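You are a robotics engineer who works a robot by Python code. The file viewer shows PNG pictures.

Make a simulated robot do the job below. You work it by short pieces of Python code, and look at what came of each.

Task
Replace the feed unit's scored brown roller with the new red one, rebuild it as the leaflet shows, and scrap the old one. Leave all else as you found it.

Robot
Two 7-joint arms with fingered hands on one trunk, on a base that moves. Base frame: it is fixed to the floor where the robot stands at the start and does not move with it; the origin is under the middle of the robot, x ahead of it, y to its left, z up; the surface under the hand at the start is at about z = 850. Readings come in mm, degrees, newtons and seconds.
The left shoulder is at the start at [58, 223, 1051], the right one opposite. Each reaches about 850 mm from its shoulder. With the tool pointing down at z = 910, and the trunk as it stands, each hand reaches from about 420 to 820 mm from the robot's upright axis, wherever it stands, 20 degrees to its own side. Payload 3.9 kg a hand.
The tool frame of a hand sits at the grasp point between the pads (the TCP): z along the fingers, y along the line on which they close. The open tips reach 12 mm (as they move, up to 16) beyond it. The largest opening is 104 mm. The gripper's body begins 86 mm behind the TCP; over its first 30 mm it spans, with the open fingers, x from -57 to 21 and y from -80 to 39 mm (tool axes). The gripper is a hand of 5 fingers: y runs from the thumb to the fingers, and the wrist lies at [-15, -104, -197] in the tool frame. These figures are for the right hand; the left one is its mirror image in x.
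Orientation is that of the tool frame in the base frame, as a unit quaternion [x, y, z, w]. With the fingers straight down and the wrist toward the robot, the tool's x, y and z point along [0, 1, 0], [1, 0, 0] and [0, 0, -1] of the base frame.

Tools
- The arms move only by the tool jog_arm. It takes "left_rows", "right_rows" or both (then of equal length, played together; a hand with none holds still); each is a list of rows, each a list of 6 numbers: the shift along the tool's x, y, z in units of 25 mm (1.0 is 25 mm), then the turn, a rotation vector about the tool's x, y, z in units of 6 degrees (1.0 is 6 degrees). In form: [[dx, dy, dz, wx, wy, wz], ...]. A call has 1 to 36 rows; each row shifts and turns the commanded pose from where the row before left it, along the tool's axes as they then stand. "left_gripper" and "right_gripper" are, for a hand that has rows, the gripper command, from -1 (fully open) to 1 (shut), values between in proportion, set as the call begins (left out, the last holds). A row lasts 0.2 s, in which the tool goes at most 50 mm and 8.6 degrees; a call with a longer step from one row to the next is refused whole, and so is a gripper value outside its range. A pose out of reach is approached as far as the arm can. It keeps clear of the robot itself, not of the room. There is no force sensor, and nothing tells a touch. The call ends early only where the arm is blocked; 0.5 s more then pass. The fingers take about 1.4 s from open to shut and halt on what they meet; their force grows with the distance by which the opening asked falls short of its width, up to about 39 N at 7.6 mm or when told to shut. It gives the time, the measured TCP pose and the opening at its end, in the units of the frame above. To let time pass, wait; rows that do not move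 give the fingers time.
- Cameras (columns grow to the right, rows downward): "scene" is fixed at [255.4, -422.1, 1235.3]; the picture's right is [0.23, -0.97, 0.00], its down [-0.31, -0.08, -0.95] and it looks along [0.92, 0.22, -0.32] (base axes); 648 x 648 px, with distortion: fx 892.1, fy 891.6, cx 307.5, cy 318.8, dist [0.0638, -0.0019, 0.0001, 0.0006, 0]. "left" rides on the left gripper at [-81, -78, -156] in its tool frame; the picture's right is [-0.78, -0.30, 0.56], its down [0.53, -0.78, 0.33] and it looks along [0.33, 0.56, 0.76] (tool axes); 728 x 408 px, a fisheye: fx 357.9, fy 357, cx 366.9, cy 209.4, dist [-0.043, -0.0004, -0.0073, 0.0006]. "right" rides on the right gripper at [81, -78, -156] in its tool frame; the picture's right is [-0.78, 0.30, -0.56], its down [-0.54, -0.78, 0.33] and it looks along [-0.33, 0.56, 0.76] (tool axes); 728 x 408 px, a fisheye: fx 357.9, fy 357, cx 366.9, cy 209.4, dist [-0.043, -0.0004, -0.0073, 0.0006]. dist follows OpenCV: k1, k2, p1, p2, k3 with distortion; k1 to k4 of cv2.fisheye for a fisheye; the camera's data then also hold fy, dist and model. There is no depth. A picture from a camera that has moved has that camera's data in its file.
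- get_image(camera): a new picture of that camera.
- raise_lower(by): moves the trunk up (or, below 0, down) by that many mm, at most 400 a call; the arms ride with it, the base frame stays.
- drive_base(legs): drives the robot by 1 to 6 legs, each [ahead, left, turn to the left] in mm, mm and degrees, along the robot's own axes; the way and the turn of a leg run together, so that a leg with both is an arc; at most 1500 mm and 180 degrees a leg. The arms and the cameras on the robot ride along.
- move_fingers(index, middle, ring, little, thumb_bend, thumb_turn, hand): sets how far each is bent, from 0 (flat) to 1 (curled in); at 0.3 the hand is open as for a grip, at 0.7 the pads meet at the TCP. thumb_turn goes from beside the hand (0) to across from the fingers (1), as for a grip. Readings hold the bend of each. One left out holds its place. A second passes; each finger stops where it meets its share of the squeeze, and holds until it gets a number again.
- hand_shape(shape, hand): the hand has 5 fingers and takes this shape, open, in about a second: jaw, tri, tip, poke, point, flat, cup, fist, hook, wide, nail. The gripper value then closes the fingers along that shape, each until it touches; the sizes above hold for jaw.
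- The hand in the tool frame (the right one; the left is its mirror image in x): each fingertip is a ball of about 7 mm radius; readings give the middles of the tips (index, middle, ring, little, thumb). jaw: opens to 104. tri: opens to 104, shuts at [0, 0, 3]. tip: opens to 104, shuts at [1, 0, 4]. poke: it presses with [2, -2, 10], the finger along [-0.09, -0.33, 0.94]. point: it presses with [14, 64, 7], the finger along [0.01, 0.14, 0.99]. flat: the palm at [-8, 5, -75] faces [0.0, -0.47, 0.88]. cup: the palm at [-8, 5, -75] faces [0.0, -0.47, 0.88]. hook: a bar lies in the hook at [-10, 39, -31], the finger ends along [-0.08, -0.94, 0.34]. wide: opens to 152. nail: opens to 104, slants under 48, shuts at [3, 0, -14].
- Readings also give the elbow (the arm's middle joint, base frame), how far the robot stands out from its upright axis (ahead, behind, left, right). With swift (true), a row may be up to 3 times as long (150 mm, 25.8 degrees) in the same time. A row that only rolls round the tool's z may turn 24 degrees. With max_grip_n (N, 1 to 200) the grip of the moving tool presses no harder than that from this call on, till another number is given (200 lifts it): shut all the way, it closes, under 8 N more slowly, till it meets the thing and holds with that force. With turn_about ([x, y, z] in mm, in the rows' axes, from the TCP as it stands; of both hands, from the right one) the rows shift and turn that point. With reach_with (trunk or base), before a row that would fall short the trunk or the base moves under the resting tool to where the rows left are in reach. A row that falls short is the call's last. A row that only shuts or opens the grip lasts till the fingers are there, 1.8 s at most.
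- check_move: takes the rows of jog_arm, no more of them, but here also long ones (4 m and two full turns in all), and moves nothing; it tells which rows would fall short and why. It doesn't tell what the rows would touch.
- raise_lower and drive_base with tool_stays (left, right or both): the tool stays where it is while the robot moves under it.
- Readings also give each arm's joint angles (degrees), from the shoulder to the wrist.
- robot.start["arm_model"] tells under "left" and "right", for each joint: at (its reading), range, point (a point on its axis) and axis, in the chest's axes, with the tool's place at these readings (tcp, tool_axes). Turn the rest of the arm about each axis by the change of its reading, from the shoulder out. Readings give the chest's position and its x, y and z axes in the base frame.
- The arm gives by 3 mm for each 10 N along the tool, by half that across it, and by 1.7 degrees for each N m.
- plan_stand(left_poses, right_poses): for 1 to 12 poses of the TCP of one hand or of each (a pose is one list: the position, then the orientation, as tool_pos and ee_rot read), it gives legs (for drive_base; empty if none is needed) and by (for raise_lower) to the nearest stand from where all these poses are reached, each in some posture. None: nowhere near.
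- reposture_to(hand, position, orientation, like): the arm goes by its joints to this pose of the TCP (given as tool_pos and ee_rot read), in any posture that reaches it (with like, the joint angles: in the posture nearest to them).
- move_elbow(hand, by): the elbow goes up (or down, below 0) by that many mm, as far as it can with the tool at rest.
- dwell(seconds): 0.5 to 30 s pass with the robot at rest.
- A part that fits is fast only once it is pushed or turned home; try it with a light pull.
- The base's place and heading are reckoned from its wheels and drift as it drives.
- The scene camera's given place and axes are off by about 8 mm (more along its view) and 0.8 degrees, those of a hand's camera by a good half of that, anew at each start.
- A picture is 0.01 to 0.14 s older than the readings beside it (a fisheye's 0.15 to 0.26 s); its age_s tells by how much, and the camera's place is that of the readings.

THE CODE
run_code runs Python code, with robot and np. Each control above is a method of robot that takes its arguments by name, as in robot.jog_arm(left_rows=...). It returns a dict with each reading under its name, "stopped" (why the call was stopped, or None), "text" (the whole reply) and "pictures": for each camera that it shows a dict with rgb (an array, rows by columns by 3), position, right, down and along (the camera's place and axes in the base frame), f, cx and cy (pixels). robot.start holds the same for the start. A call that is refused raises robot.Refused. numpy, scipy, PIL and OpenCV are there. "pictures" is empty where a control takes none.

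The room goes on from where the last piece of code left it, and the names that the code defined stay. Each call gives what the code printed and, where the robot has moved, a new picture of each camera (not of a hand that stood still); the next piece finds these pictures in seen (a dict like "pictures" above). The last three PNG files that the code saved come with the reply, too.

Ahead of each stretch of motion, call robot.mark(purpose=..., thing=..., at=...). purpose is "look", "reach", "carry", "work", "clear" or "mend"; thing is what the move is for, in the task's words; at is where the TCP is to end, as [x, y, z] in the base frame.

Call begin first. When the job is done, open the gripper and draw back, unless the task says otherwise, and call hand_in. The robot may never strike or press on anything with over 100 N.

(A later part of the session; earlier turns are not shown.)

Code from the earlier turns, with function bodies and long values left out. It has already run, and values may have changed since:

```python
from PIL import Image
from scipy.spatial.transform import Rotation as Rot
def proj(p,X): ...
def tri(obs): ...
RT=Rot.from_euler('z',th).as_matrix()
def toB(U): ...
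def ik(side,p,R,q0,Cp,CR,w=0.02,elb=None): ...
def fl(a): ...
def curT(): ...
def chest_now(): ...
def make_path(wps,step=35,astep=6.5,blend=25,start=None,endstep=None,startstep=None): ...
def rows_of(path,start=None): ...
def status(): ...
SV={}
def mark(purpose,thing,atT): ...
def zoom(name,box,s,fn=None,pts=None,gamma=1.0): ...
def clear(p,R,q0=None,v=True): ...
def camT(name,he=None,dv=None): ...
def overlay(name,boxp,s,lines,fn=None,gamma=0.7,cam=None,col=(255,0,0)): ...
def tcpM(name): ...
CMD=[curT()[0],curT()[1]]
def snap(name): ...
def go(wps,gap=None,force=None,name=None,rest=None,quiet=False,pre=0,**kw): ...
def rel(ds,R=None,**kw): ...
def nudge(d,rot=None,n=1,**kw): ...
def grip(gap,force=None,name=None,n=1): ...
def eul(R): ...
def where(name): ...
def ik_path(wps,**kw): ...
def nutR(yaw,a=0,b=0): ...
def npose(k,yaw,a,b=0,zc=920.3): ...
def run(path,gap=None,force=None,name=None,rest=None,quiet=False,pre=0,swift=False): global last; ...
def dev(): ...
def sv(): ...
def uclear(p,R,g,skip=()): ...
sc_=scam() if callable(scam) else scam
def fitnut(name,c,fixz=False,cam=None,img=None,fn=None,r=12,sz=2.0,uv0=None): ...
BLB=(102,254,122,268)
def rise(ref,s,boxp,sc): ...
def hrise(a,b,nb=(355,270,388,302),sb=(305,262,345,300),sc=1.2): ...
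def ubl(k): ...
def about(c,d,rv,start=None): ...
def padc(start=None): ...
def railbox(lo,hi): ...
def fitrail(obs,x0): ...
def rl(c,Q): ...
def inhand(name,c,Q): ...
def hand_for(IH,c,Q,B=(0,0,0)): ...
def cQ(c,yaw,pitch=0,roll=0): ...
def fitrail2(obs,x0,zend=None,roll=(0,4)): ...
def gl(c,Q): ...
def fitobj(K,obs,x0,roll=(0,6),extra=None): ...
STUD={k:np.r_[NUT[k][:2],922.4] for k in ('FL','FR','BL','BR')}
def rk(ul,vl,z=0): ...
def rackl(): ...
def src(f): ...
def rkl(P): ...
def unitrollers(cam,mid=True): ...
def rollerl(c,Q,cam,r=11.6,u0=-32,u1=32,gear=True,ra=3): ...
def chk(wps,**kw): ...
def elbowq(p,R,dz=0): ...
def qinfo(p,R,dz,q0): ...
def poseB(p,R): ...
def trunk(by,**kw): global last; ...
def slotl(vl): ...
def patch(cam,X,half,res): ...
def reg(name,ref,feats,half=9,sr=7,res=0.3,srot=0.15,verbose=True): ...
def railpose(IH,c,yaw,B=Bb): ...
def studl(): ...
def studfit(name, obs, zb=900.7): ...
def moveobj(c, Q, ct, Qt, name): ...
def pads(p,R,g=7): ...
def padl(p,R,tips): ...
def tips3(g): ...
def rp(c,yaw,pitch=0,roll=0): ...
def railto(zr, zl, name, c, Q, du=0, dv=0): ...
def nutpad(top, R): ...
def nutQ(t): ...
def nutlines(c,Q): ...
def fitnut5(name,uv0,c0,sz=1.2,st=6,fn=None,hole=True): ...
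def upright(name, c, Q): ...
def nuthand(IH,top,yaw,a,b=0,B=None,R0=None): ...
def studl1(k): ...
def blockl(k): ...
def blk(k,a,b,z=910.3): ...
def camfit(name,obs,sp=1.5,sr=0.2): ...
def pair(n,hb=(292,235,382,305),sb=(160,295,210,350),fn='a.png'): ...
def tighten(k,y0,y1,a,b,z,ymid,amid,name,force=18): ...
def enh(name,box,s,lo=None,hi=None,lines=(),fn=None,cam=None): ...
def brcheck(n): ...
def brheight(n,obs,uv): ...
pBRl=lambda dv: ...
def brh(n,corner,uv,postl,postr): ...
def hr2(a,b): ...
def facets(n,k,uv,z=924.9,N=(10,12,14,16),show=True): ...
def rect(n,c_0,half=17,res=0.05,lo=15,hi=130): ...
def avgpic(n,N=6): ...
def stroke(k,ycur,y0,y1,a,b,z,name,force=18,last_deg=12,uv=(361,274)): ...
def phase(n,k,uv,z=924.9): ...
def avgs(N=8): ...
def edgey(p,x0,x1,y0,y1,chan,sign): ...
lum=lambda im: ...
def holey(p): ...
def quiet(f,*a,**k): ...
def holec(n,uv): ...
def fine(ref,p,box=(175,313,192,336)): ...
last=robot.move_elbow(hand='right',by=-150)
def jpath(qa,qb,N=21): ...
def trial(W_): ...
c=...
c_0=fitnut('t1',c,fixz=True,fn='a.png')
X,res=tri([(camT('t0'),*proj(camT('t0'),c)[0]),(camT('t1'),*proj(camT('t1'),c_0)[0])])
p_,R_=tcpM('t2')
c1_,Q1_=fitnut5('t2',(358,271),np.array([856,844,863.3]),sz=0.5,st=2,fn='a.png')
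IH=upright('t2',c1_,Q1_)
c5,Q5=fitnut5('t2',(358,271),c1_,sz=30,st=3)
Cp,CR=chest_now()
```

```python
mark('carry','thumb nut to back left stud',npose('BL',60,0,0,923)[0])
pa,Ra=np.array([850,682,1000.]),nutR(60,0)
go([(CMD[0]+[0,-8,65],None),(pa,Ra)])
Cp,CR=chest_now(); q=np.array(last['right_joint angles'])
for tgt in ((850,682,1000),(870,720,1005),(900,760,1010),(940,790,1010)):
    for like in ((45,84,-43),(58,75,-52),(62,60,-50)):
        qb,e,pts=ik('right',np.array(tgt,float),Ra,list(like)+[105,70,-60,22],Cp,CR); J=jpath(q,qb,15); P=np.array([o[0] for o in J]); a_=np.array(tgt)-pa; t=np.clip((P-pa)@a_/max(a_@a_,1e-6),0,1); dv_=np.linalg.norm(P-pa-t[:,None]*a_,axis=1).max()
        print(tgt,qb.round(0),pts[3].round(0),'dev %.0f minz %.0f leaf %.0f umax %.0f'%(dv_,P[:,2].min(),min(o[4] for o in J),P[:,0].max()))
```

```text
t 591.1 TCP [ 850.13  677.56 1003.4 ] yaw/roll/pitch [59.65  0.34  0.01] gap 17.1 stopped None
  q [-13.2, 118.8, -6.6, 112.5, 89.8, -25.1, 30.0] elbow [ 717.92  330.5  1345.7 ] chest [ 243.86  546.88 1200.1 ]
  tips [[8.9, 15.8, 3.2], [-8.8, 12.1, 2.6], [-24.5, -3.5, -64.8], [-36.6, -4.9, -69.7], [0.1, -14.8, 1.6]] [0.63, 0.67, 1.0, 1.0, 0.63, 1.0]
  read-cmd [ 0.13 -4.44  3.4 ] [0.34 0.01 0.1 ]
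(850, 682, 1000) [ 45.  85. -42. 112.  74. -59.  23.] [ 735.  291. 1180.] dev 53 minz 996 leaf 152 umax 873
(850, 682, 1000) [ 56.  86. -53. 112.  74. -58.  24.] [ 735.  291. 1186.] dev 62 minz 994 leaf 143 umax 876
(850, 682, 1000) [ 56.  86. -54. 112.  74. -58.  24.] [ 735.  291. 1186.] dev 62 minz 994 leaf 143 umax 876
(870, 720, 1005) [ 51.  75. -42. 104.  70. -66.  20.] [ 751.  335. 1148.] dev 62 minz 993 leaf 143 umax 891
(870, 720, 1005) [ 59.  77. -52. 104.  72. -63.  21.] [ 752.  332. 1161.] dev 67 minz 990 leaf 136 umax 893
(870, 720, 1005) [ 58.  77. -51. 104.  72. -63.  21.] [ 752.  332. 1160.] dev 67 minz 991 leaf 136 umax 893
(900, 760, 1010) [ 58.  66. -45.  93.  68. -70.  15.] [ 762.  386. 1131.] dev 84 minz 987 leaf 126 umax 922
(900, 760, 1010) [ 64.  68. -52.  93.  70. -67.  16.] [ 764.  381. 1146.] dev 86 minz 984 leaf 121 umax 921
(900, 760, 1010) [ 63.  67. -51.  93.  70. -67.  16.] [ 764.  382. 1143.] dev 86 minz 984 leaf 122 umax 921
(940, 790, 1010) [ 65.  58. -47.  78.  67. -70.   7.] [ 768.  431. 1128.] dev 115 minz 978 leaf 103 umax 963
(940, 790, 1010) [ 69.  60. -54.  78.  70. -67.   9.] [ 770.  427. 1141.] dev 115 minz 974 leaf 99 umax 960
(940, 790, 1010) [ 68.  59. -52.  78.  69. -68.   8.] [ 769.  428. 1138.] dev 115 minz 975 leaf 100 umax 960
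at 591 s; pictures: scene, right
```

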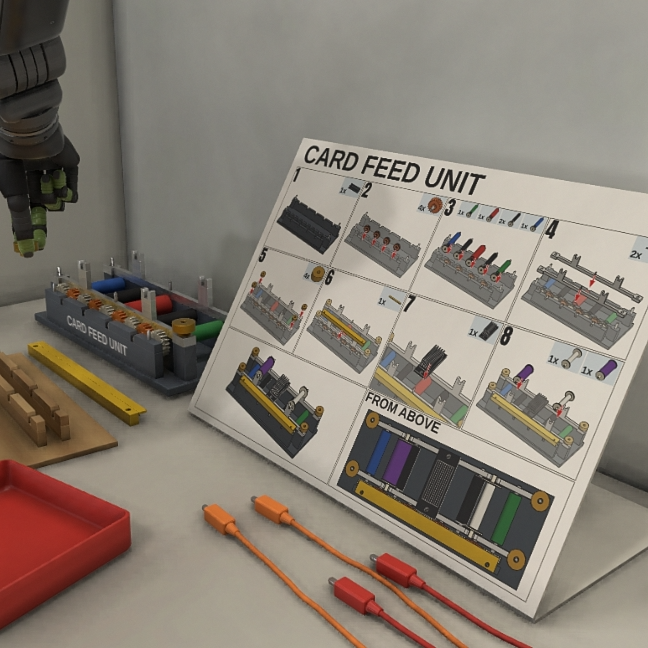

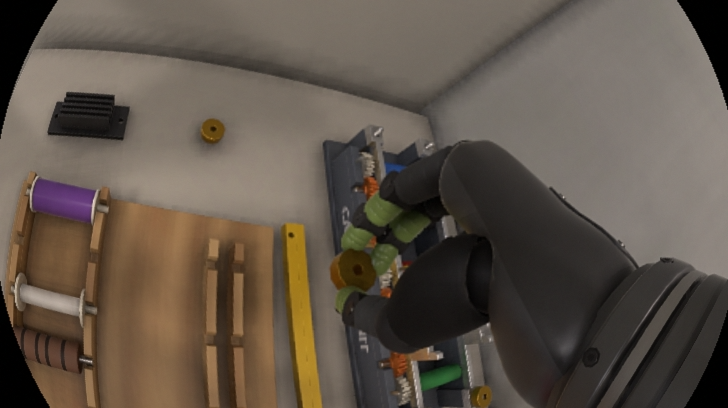

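```python
snap('t3'); avgpic('t3'); SV['t3']=avgs()
def repost(pT,RTool,like):
    global last
    last=robot.reposture_to(hand='right',position=fl(toB(np.array(pT,float))),orientation=fl(Rot.from_matrix(RT@RTool).as_quat()) if False else [float(x) for x in Rot.from_matrix(RT@RTool).as_quat()],like=[float(x) for x in like])
    CMD[0],CMD[1]=np.array(pT,float),RTool.copy(); status(); print(dev(),np.degrees(Rot.from_matrix(curT()[1]@CMD[1].T).as_rotvec()))
repost((900,760,1010),Ra,[58,66,-45,93,68,-70,15])
Image.fromarray(np.hstack([zoom(SV['t3'],(5,225,55,270),16,gamma=0.7),zoom('t3',(325,245,385,305),12,gamma=0.6)])).save('a.png')
```

```text
t 594.0 TCP [ 900.78  759.47 1009.8 ] yaw/roll/pitch [59.24  0.    0.  ] gap 17.6 stopped None
  q [57.0, 65.7, -42.1, 93.3, 67.4, -70.5, 15.5] elbow [ 765.79  387.55 1129.8 ] chest [ 245.2   547.94 1198.2 ]
  tips [[8.7, 15.6, 4.1], [-8.8, 12.1, 2.6], [-24.5, -3.5, -64.8], [-36.6, -4.9, -69.7], [-0.2, -15.7, 2.8]] [0.63, 0.66, 1.0, 1.0, 0.63, 1.0]
[ 0.78 -0.53 -0.2 ] [ 0.    0.   -0.31]
at 594 s; pictures: scene, right, a.png
```

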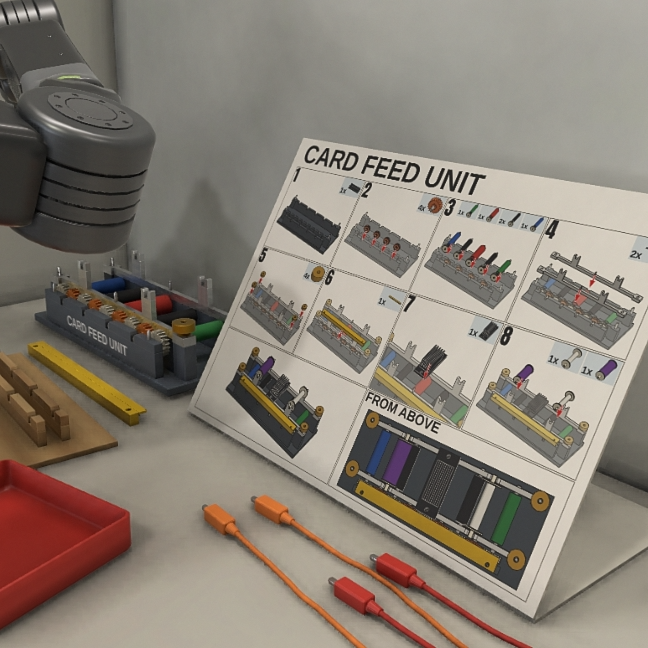

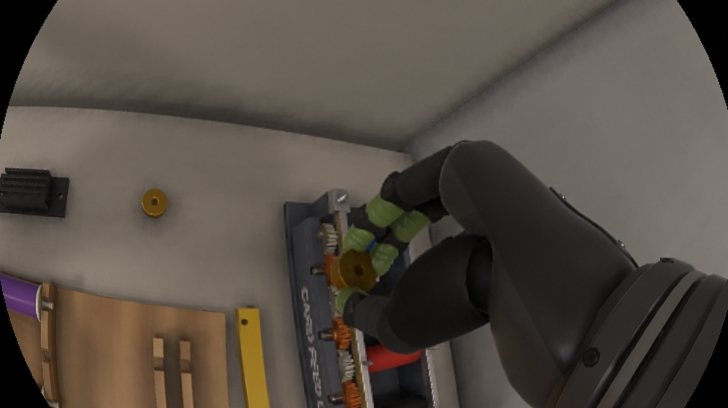

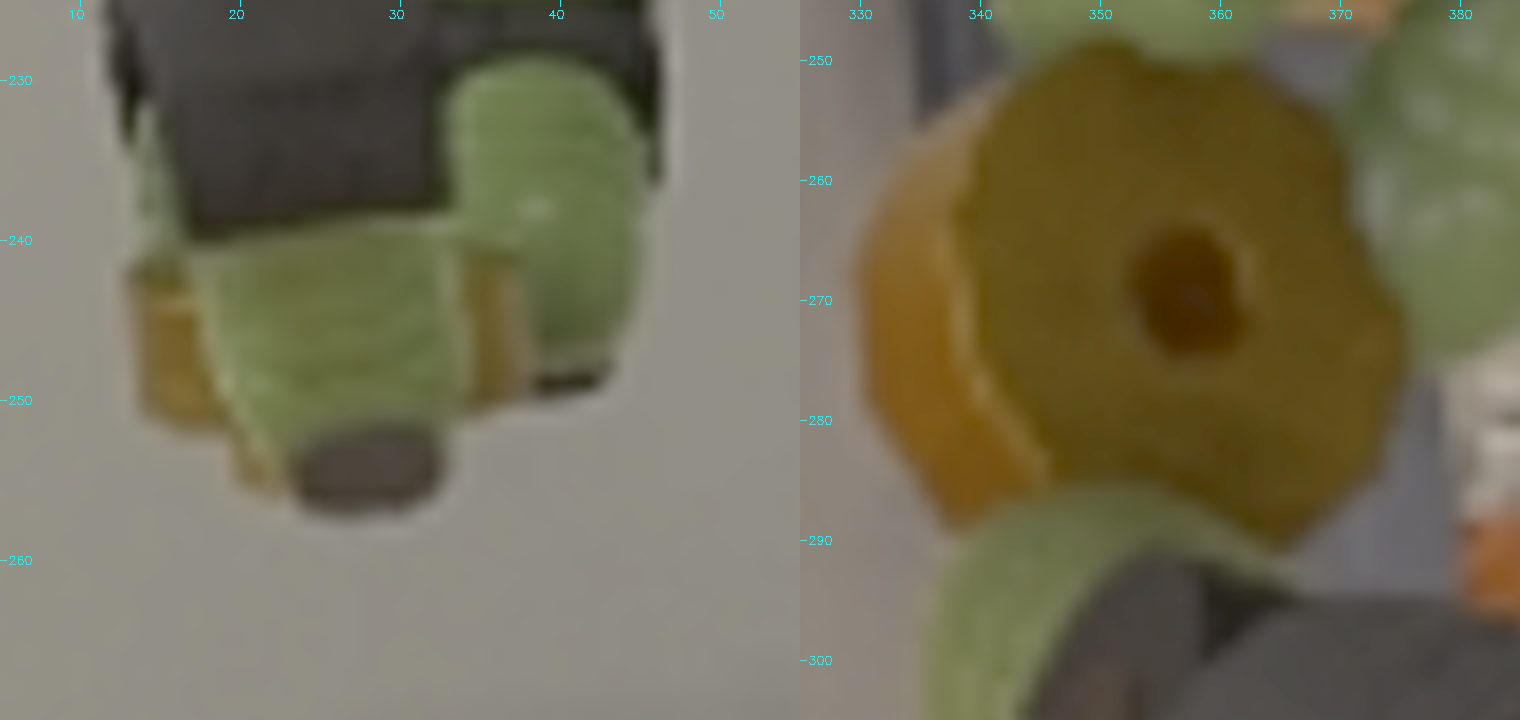

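```python
X,res=tri([(camT('t3'),357.6,269.4),(sc_,25.4,241.6)]); p_,R_=tcpM('t3'); print(X,res,R_.T@(X-p_))
c1_,Q1_=fitnut5('t3',(357.6,269.4),X,sz=0.5,st=4,fn='a.png'); IH3=upright('t3',c1_,Q1_); print(IH3,IH)
overlay(SV['t3'],(5,225,55,270),16,nutlines(c1_,Q1_),'b.png',cam=sc_)
IH=((IH3[0]+IH[0])/2,(IH3[1]+IH[1])/np.linalg.norm(IH3[1]+IH[1]))
BN=np.array([0.5,-0.3,0.3])
top=np.r_[STUD['BL'][:2],942]
pB,RB_=nuthand(IH,top,60,0,B=BN); print(pB,eul(RB_))
W=[(np.array([1020,835,985.]),RB_),(pB+[0,0,20],RB_),(pB,RB_)]
ik_path(W); chk(W+[(pB-[0,0,20],RB_)])
for p,R in make_path(W,start=CMD): print(p.round(0),uclear(p,R,18)[:2])
```

```text
[ 849.34  679.89 1002.46] [array([-0.7, -0.1]), array([ 0.3, -0.2])] [1.86 1.61 0.95]
t3 nut top [ 850.82  680.11 1000.6 ] tilt about u,v [-3.3  1.8] n 55 mad 0.08 hole 1.03
(array([0.69, 2.53, 2.81]), array([ 0.01,  0.07, -1.  ])) (array([0.66, 2.29, 2.2 ]), array([-0.04,  0.05, -1.  ]))
[1033.89  839.28  944.06] [59.49  2.48 -2.6 ]
8 rows; leaflet 169 wall 18 ikerr 0.0 end q [ 71.  40. -44.  37.  66. -56. -19.] elbow [ 755.  536. 1118.]
8 every row is in reach
right fingertips at the last pose, as now bent (base frame): [[1340.0, 111.0, 921.0], [1343.0, 94.0, 922.0], [1331.0, 72.0, 989.0], [1335.0, 60.0, 994.0], [1314.0, 90.0, 921.0]]
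[ 910.  766. 1008.] (np.float64(86.6), 'gears')
[ 928.  777. 1004.] (np.float64(81.7), 'gears')
[953. 793. 999.] (np.float64(69.3), 'studFL')
[979. 809. 994.] (np.float64(61.8), 'postBL')
[1005.  826.  988.] (np.float64(51.2), 'postBL')
[1027.  837.  975.] (np.float64(40.9), 'studBL')
[1034.  839.  956.] (np.float64(22.4), 'studBL')
[1034.  839.  944.] (np.float64(12.7), 'studBL')
at 594 s; pictures: scene, a.png, b.png
```

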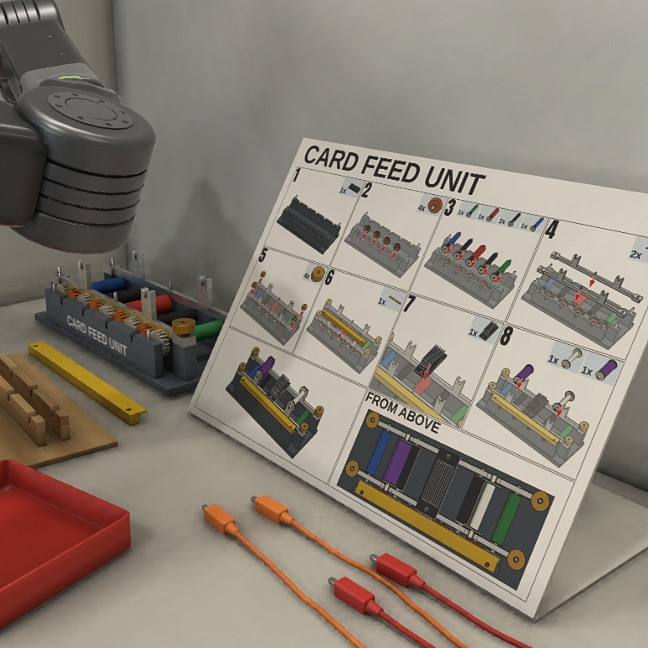

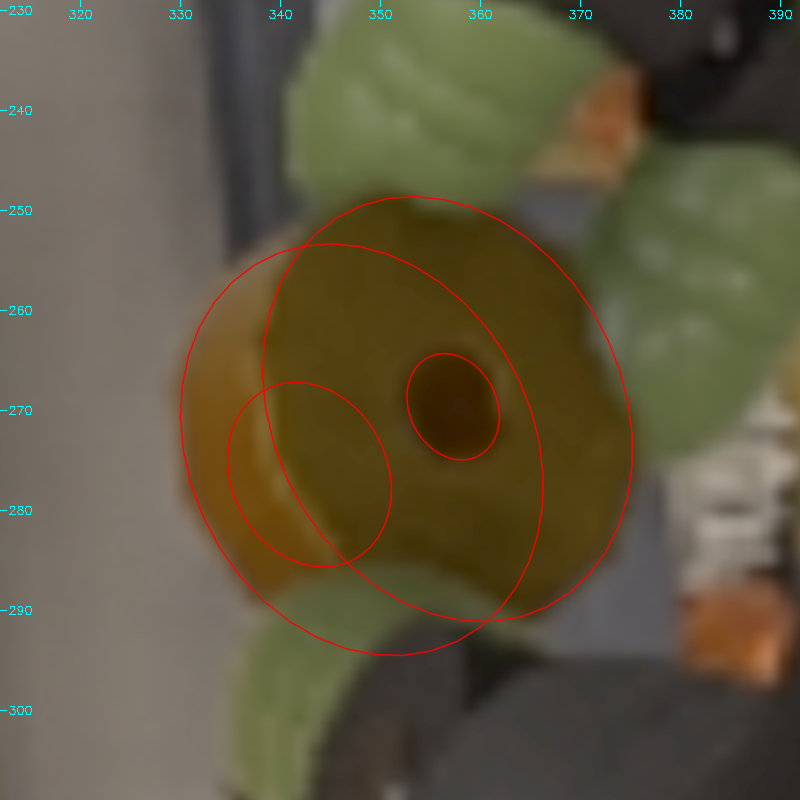

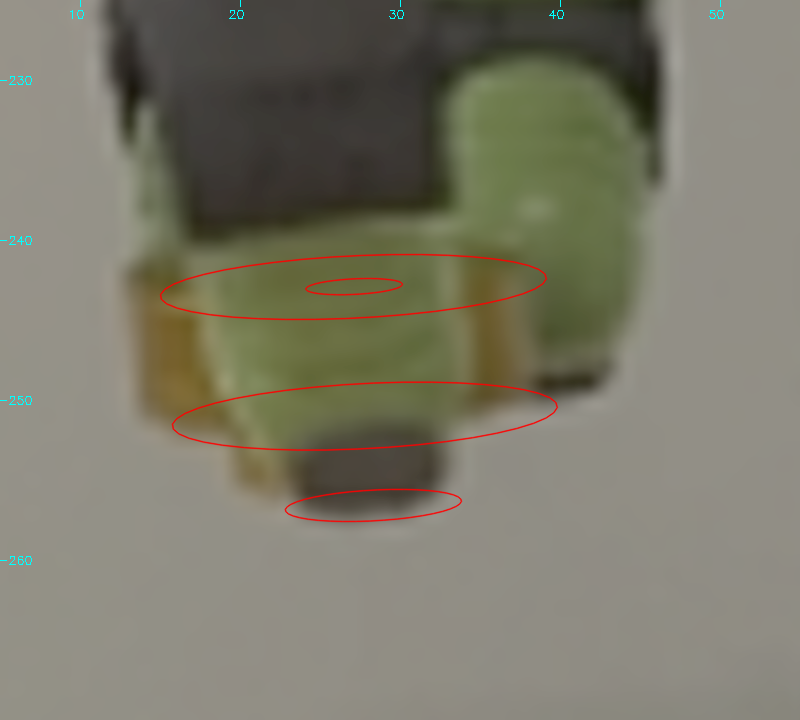

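```python
IH=(np.array([1.4,1.9,1.5]),IH[1])
pB,RB_=nuthand(IH,top,60,0,B=BN)
W=[(np.array([1020,835,985.]),RB_),(pB+[0,0,20],RB_),(pB,RB_)]
go(W,name='t4',rest=5); avgpic('t4'); SV['t4']=avgs()
p_,R_=where('t4'); ct=p_+R_@IH[0]; print(ct)
enh('t4',(295,240,390,315),12,25,150,nutlines(ct,np.eye(3))+studl()+blockl('BL'),'a.png')
overlay(SV['t4'],(85,225,135,280),16,nutlines(ct,np.eye(3))+studl()+blockl('BL'),'b.png',cam=sc_)
Image.fromarray(zoom(SV['t4'],(85,225,135,280),16,gamma=0.7)).save('c.png')
```

```text
t 597.5 TCP [1034.7   839.11  944.7 ] yaw/roll/pitch [59.28  2.39 -2.67] gap 17.2 stopped None
  q [69.7, 40.1, -42.5, 38.2, 64.9, -56.9, -18.7] elbow [ 755.07  536.62 1116.2 ] chest [ 244.64  548.03 1199.2 ]
  tips [[9.2, 15.6, 4.2], [-8.8, 12.1, 2.6], [-24.5, -3.5, -64.8], [-36.6, -4.9, -69.7], [-0.2, -15.7, 2.8]] [0.63, 0.67, 1.0, 1.0, 0.63, 1.0]
  read-cmd [-0.12 -0.28  1.59] [-0.08 -0.06 -0.22]
t4 true [1034.7   839.11  944.7 ] [59.28  2.39 -2.67] true-cmd [-0.12 -0.28  1.59] [-0.08 -0.06 -0.22]
[1034.53  841.52  943.29]
at 598 s; pictures: scene, right, a.png, b.png, c.png
```

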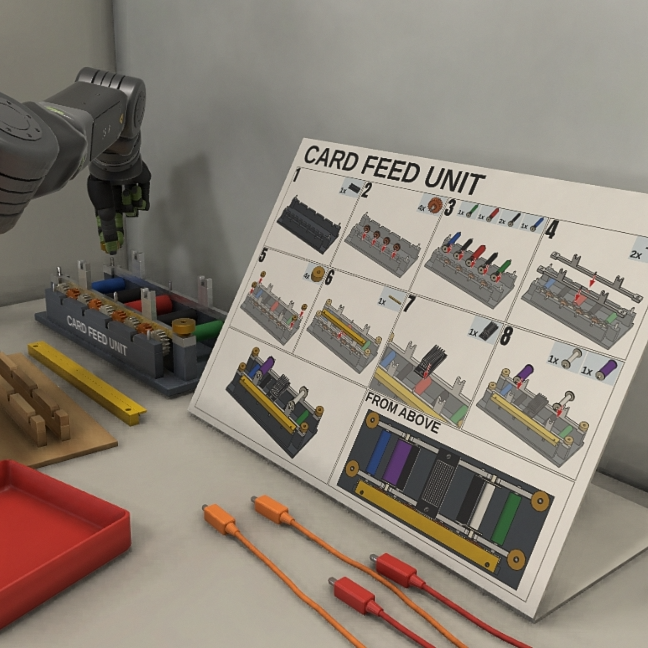

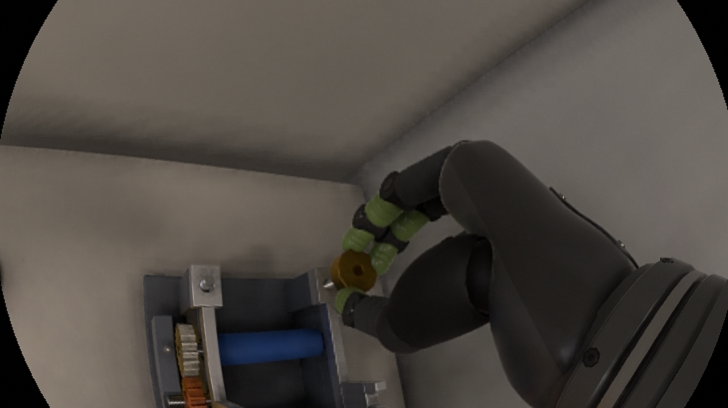

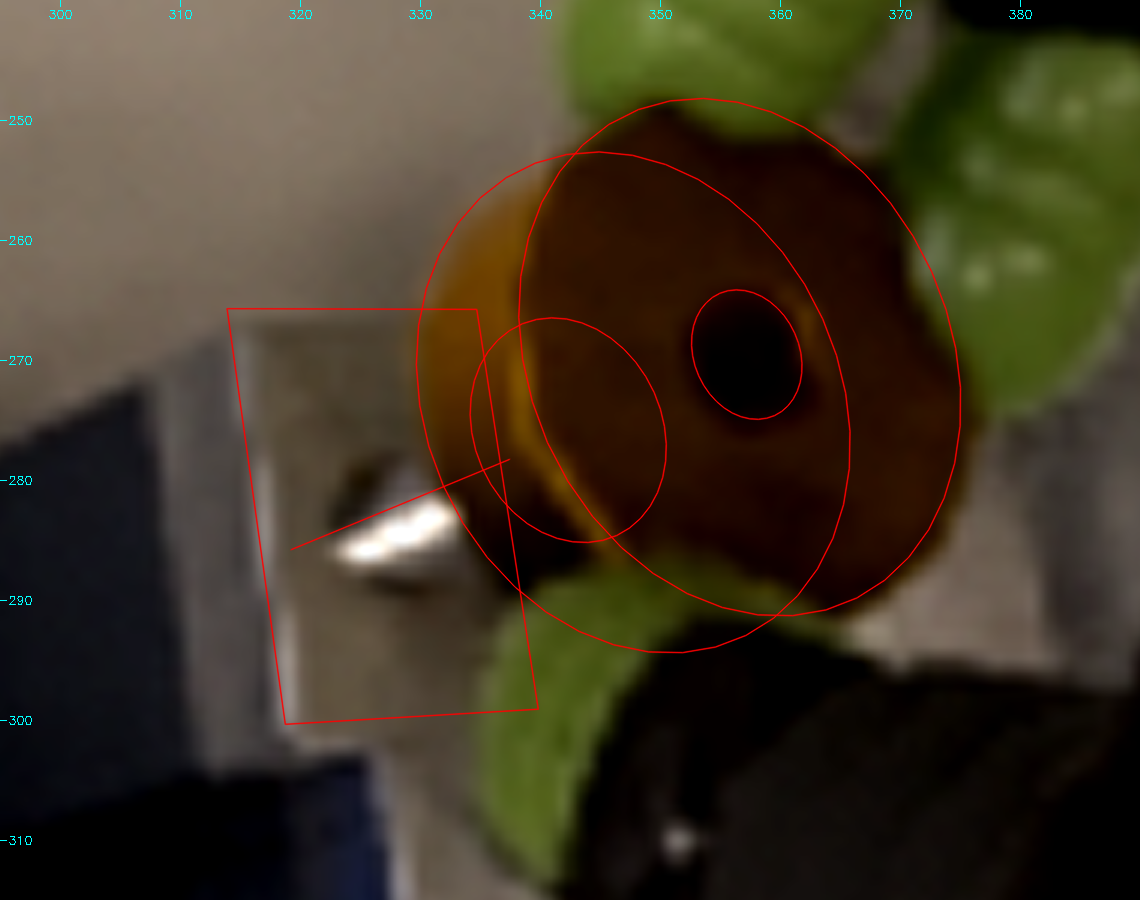

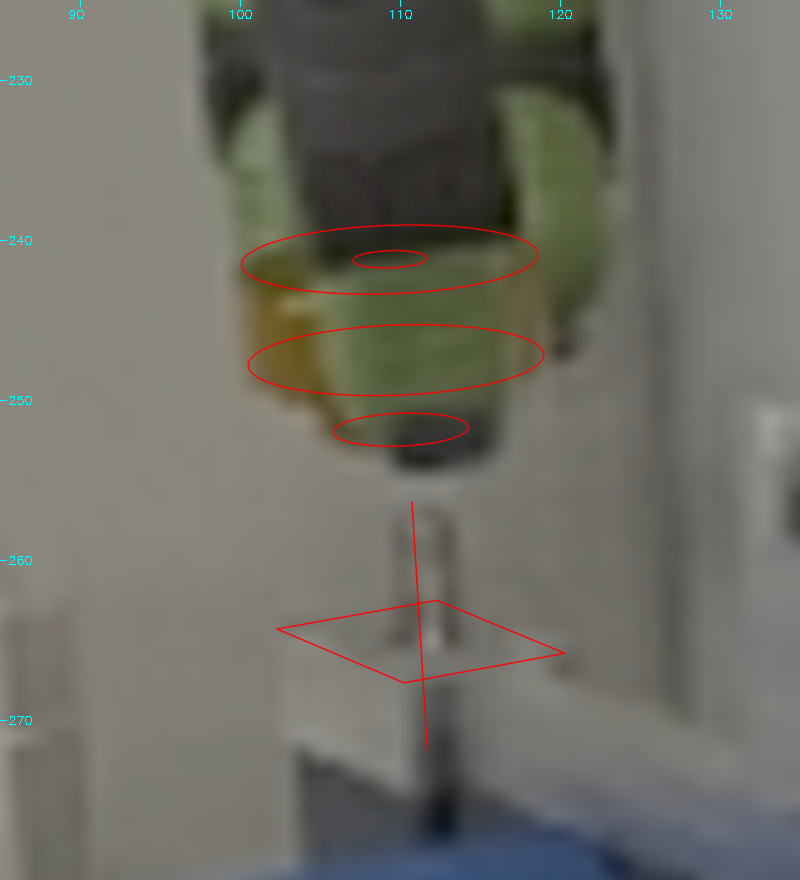

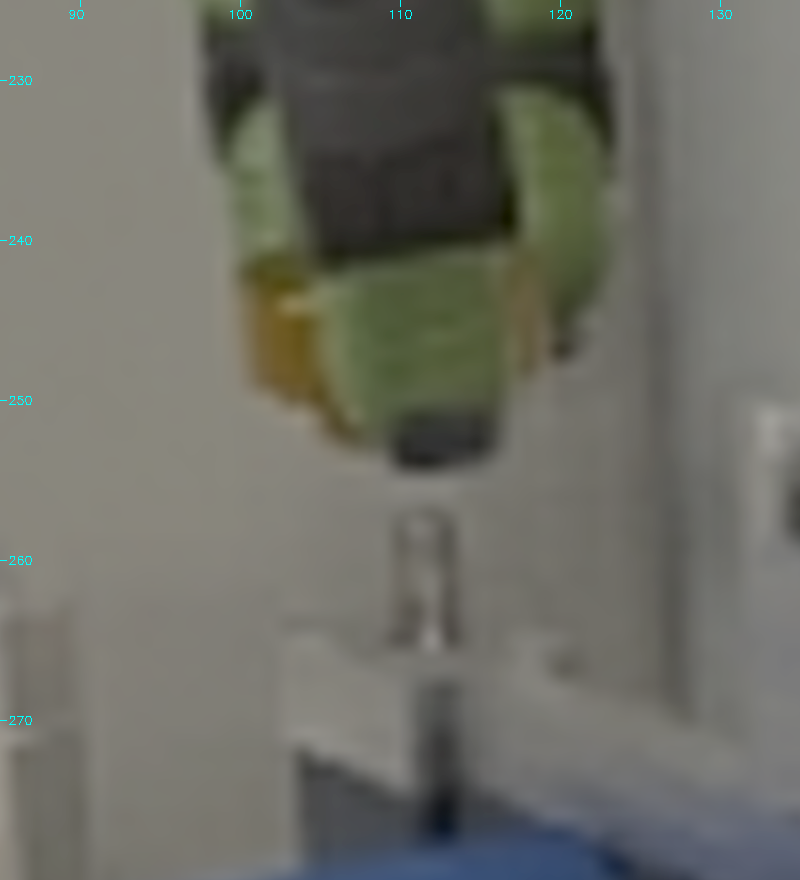

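```python
enh('t4',(175,255,235,315),13,20,190,blockl('FL')+studl(),'a.png')
camfit('t4',[(blk('BL',-7.5,10.7),(315.4,266.8)),(blk('BL',-7.5,-10.7),(320,301.5))])
c1_,Q1_=fitnut5('t4',(357.6,269.8),ct,sz=0.02,st=4); uh=proj(camT('t4'),c1_)[0]
X,res=tri([(camT('t4'),*uh),(sc_,109.55-0.6,241.7-0.5)]); print(X,res); p_,R_=where('t4'); print(R_.T@(X-p_))
print('bottom',X-14.6*Q1_[:,2],STUD['BL'])
```

```text
dv [-0.53  0.62 -0.21  0.03  0.04  0.04] [-0.2  0.   0.1 -0. ]
t4 nut top [1033.88  841.83  943.29] tilt about u,v [-2.9  1.2] n 53 mad 0.13 hole 1.02
[1034.04  841.84  943.21] [array([0.2, 0. ]), array([-0.1,  0. ])]
t4 true [1034.05  839.87  944.43] [59.32  2.42 -2.63] true-cmd [-0.77  0.49  1.32] [-0.06 -0.02 -0.18]
[1.03 1.61 1.3 ]
bottom [1033.74  841.09  928.63] [1035.14  841.5   922.4 ]
at 598 s; pictures: a.png
```

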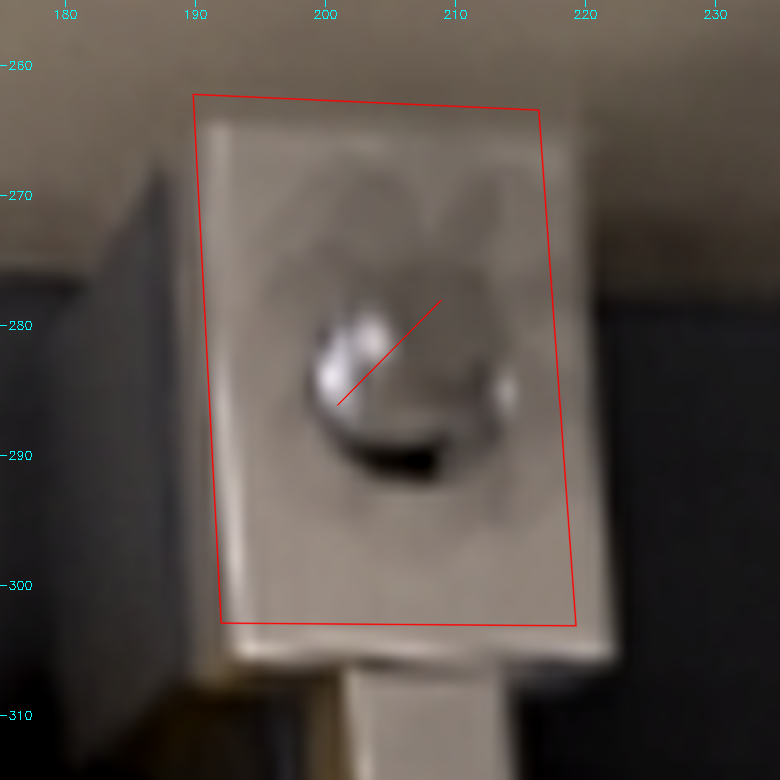

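```python
IH=(np.array([1.03,1.61,1.3]),IH[1])
FE_BL=[(206,285,912),(193,305,910.3),(191,265,910.3),(317,300,910.3),(312,268,905),(146,277,857),(167,350,905),(219,335,900),(323,345,898),(381,387,943.5)]
def ncheck(n,k,ref,FE):
    quiet(reg,n,ref,FE,verbose=False); p_,R_=where(n); ct=p_+R_@IH[0]; c_0,Q_0=quiet(fitnut5,n,proj(camT(n),ct)[0],ct,sz=0.02,st=4); b_=c_0-14.6*Q_0[:,2]
    print('top',c_0.round(2),'bottom',b_.round(2),'top to stud',(STUD[k][:2]-c_0[:2]).round(2),'bottom to stud',(STUD[k][:2]-b_[:2]).round(2),'in hand',(R_.T@(c_0-p_)).round(2)); return c_0,Q_0
nudge((1.25,0,-4.5),n=2,name='t5',rest=3); SV['t5']=avgs(4)
ncheck('t5','BL','t4',FE_BL)
Image.fromarray(np.hstack([zoom(SV['t5'],(90,230,130,275),16,gamma=0.7),enh('t5',(300,240,390,312),10,25,150,blockl('BL'))])).save('a.png')
```

```text
t 598.7 TCP [1037.03  840.13  938.2 ] yaw/roll/pitch [59.28  2.39 -2.55] gap 17.2 stopped None
  q [69.9, 39.5, -42.4, 36.6, 65.1, -56.2, -19.9] elbow [ 756.05  538.89 1118.2 ] chest [ 244.59  548.12 1199.2 ]
  tips [[9.2, 15.6, 4.2], [-8.8, 12.1, 2.6], [-24.5, -3.5, -64.8], [-36.6, -4.9, -69.7], [-0.2, -15.7, 2.8]] [0.63, 0.67, 1.0, 1.0, 0.63, 1.0]
  read-cmd [ 0.97  0.74 -0.41] [-0.09  0.05 -0.22]
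t5 true [1035.6   839.39  940.16] [59.36  2.52 -2.72] true-cmd [-0.46  0.    1.55] [ 0.04 -0.12 -0.14]
top [1035.52  841.31  938.94] bottom [1035.08  840.48  924.37] top to stud [-0.38  0.19] bottom to stud [0.06 1.02] in hand [1.08 1.53 1.29]
at 599 s; pictures: scene, right, a.png
```

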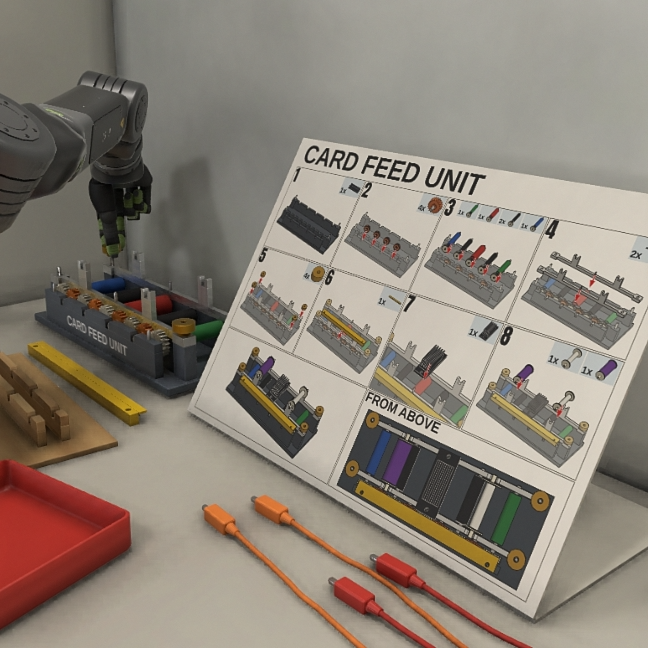

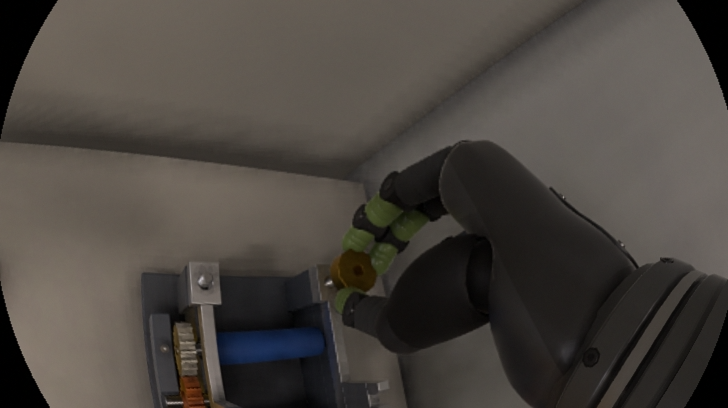

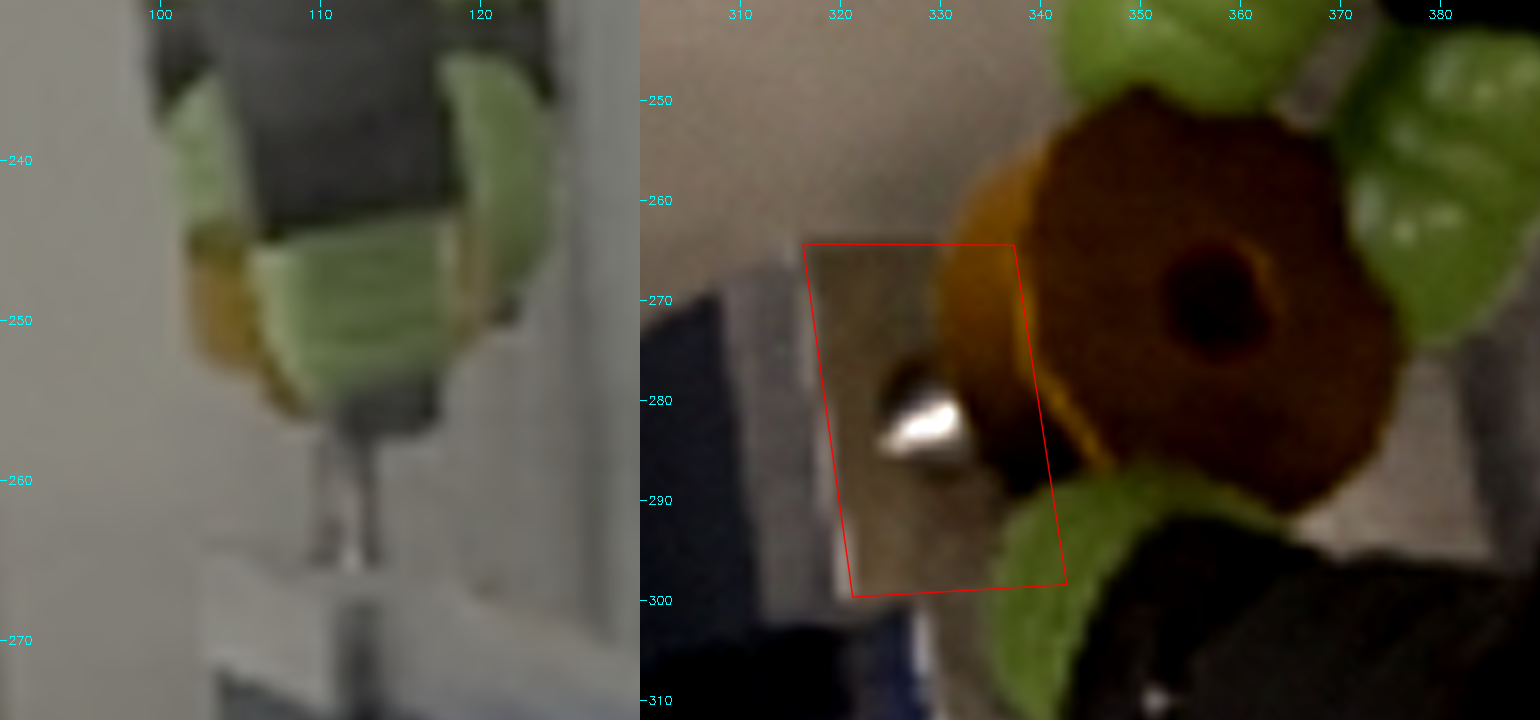

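```python
run([(CMD[0]+np.array(d),CMD[1]) for d in ((-0.15,0.55,-1.3),(-0.15,0.55,-3.5),(-0.15,0.55,-6))],name='t6',rest=2)
ncheck('t6','BL','t4',FE_BL)
Image.fromarray(np.hstack([zoom(SV['t6'],(90,230,130,275),16,gamma=0.7),enh('t6',(300,240,390,312),10,25,150,blockl('BL'))])).save('a.png')
```

```text
t 599.8 TCP [1035.95  838.89  933.4 ] yaw/roll/pitch [59.28  2.39 -2.55] gap 16.9 stopped None
  q [69.4, 39.2, -42.2, 36.1, 65.2, -55.6, -20.3] elbow [ 753.42  541.08 1112.4 ] chest [ 244.59  548.12 1199.2 ]
  tips [[9.2, 15.6, 4.2], [-8.8, 12.1, 2.6], [-24.5, -3.5, -64.8], [-36.6, -4.9, -69.7], [0.3, -16.5, 3.5]] [0.64, 0.67, 1.0, 1.0, 0.63, 1.0]
  read-cmd [ 0.03 -1.05  0.79] [-0.09  0.05 -0.22]
t6 true [1035.51  839.66  934.73] [59.35  2.48 -2.67] true-cmd [-0.41 -0.28  2.13] [ 0.01 -0.07 -0.14]
top [1035.05  841.35  933.52] bottom [1035.    841.07  918.92] top to stud [0.08 0.15] bottom to stud [0.14 0.43] in hand [1.28 1.15 1.27]
at 600 s; pictures: scene, right, a.png
```

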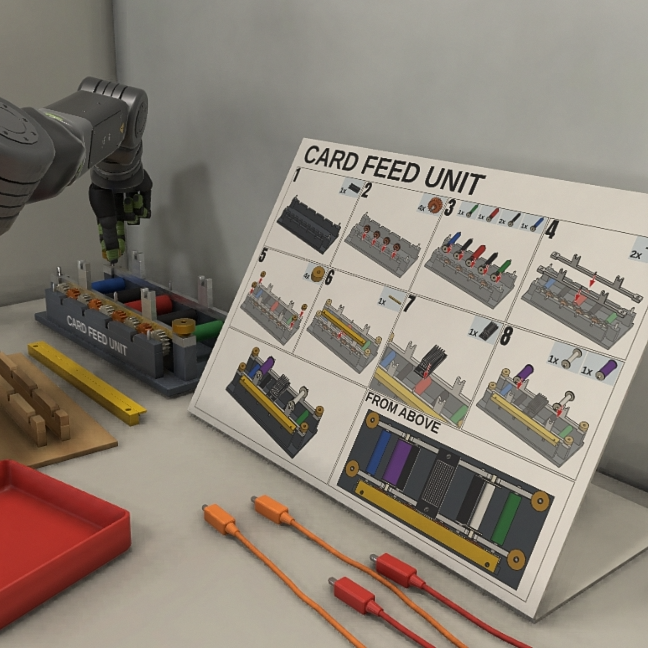

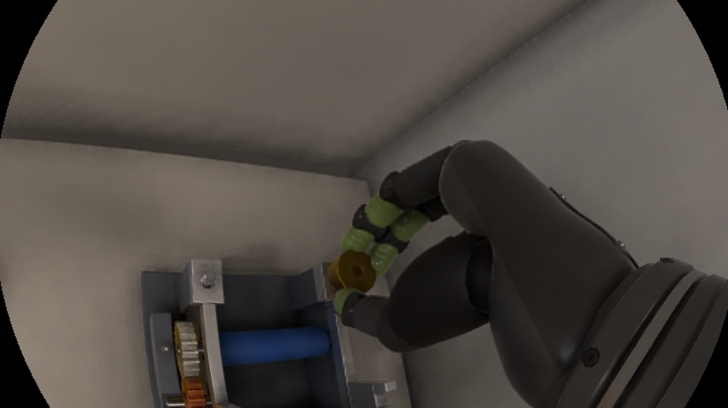

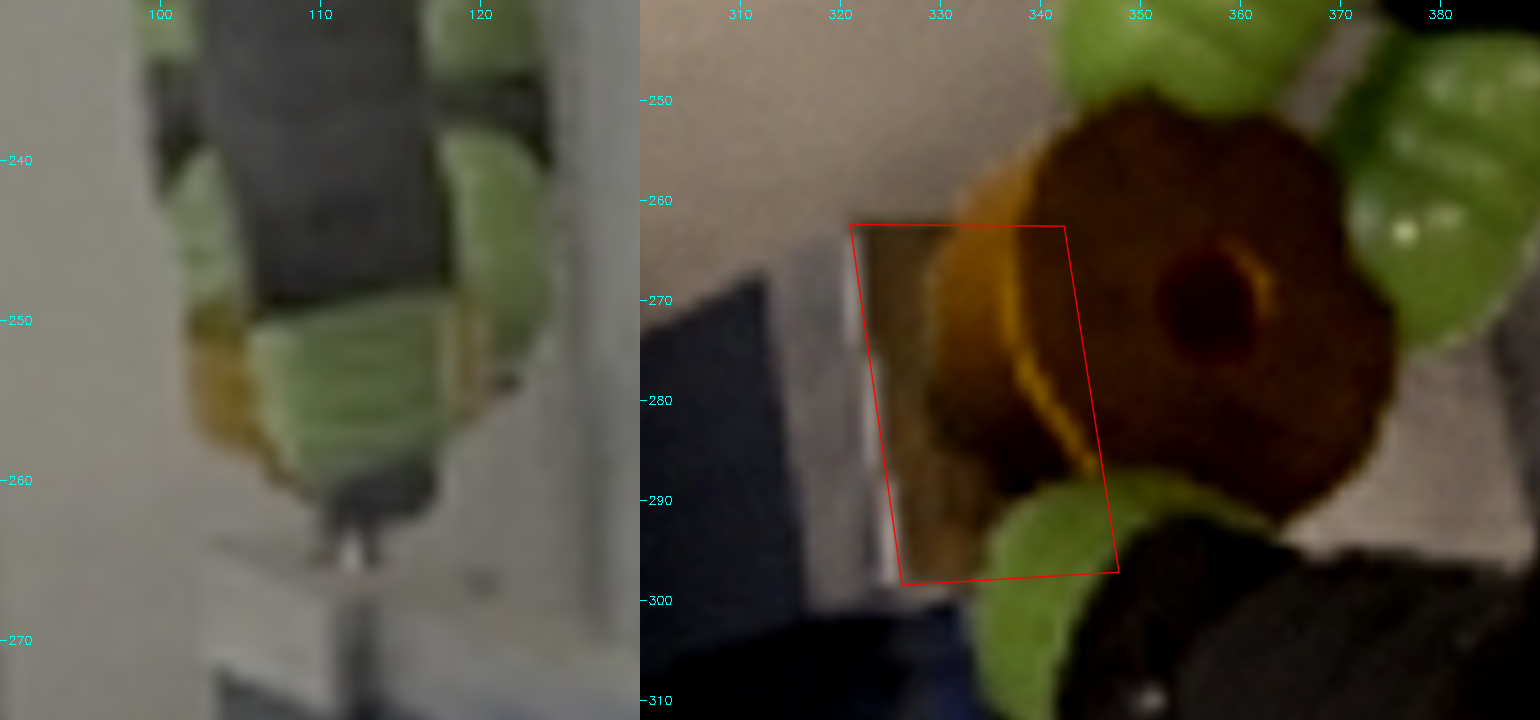

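```python
mark('work','thumb nut on back left stud: screw down',npose('BL',40,0,-2,920.5)[0])
p0,R0=CMD[0].copy(),CMD[1].copy()
P=[(p0+[0,0,-z],R0) for z in (2,4.3,6.2)]
ax=np.array([1035.5,841.6,925.]); s_=np.r_[0.5,np.ones(5),0.5].cumsum(); s_/=s_[-1]
P+=[about(ax,(0,0,-0.3*t),(0,0,-45*t),start=P[2]) for t in s_]
for p,R in P[3::3]: clear(p,R)
r=robot.check_move(right_rows=rows_of(P,start=CMD)); print(r['text'][:60])
run(P,name='t7',rest=2); SV['t7']=avgs(4)
Image.fromarray(np.hstack([zoom(SV['t7'],(90,230,130,275),16,gamma=0.7),enh('t7',(300,240,390,312),10,25,150,blockl('BL'))])).save('a.png')
print(rise('b0',SV['t7'],BLB,0.72))
```

```text
p [1035.81  839.91  926.38] q [ 68.  39. -43.  37.  62. -54. -15.] err 0.0 elb [ 751.  539. 1110.] leaf hand 207 arm 170 wall 16
p [1035.14  839.93  926.23] q [ 66.  39. -45.  47.  41. -58.  23.] err 0.0 elb [ 749.  536. 1098.] leaf hand 245 arm 186 wall 24
p [1034.62  840.13  926.11] q [ 68.  35. -48.  45.  28. -66.  46.] err 0.0 elb [ 742.  559. 1101.] leaf hand 282 arm 208 wall 16
every row is in reach
right fingertips at the last pose, as 
t 602.3 TCP [1034.04  838.65  927.7 ] yaw/roll/pitch [14.02  0.19 -3.74] gap 16.0 stopped None
  q [68.7, 36.9, -51.7, 47.1, 30.5, -66.0, 48.5] elbow [ 746.01  553.46 1103.9 ] chest [ 243.23  547.78 1198.6 ]
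  tips [[9.2, 15.6, 4.2], [-10.1, 12.2, 2.3], [-24.5, -3.5, -64.8], [-36.6, -4.9, -69.7], [-1.1, -15.4, 1.0]] [0.64, 0.67, 1.0, 1.0, 0.63, 1.0]
  read-cmd [-0.58 -1.48  1.59] [ 0.3  -0.15 -0.51]
3.3194444444444446
at 602 s; pictures: scene, right, a.png
```

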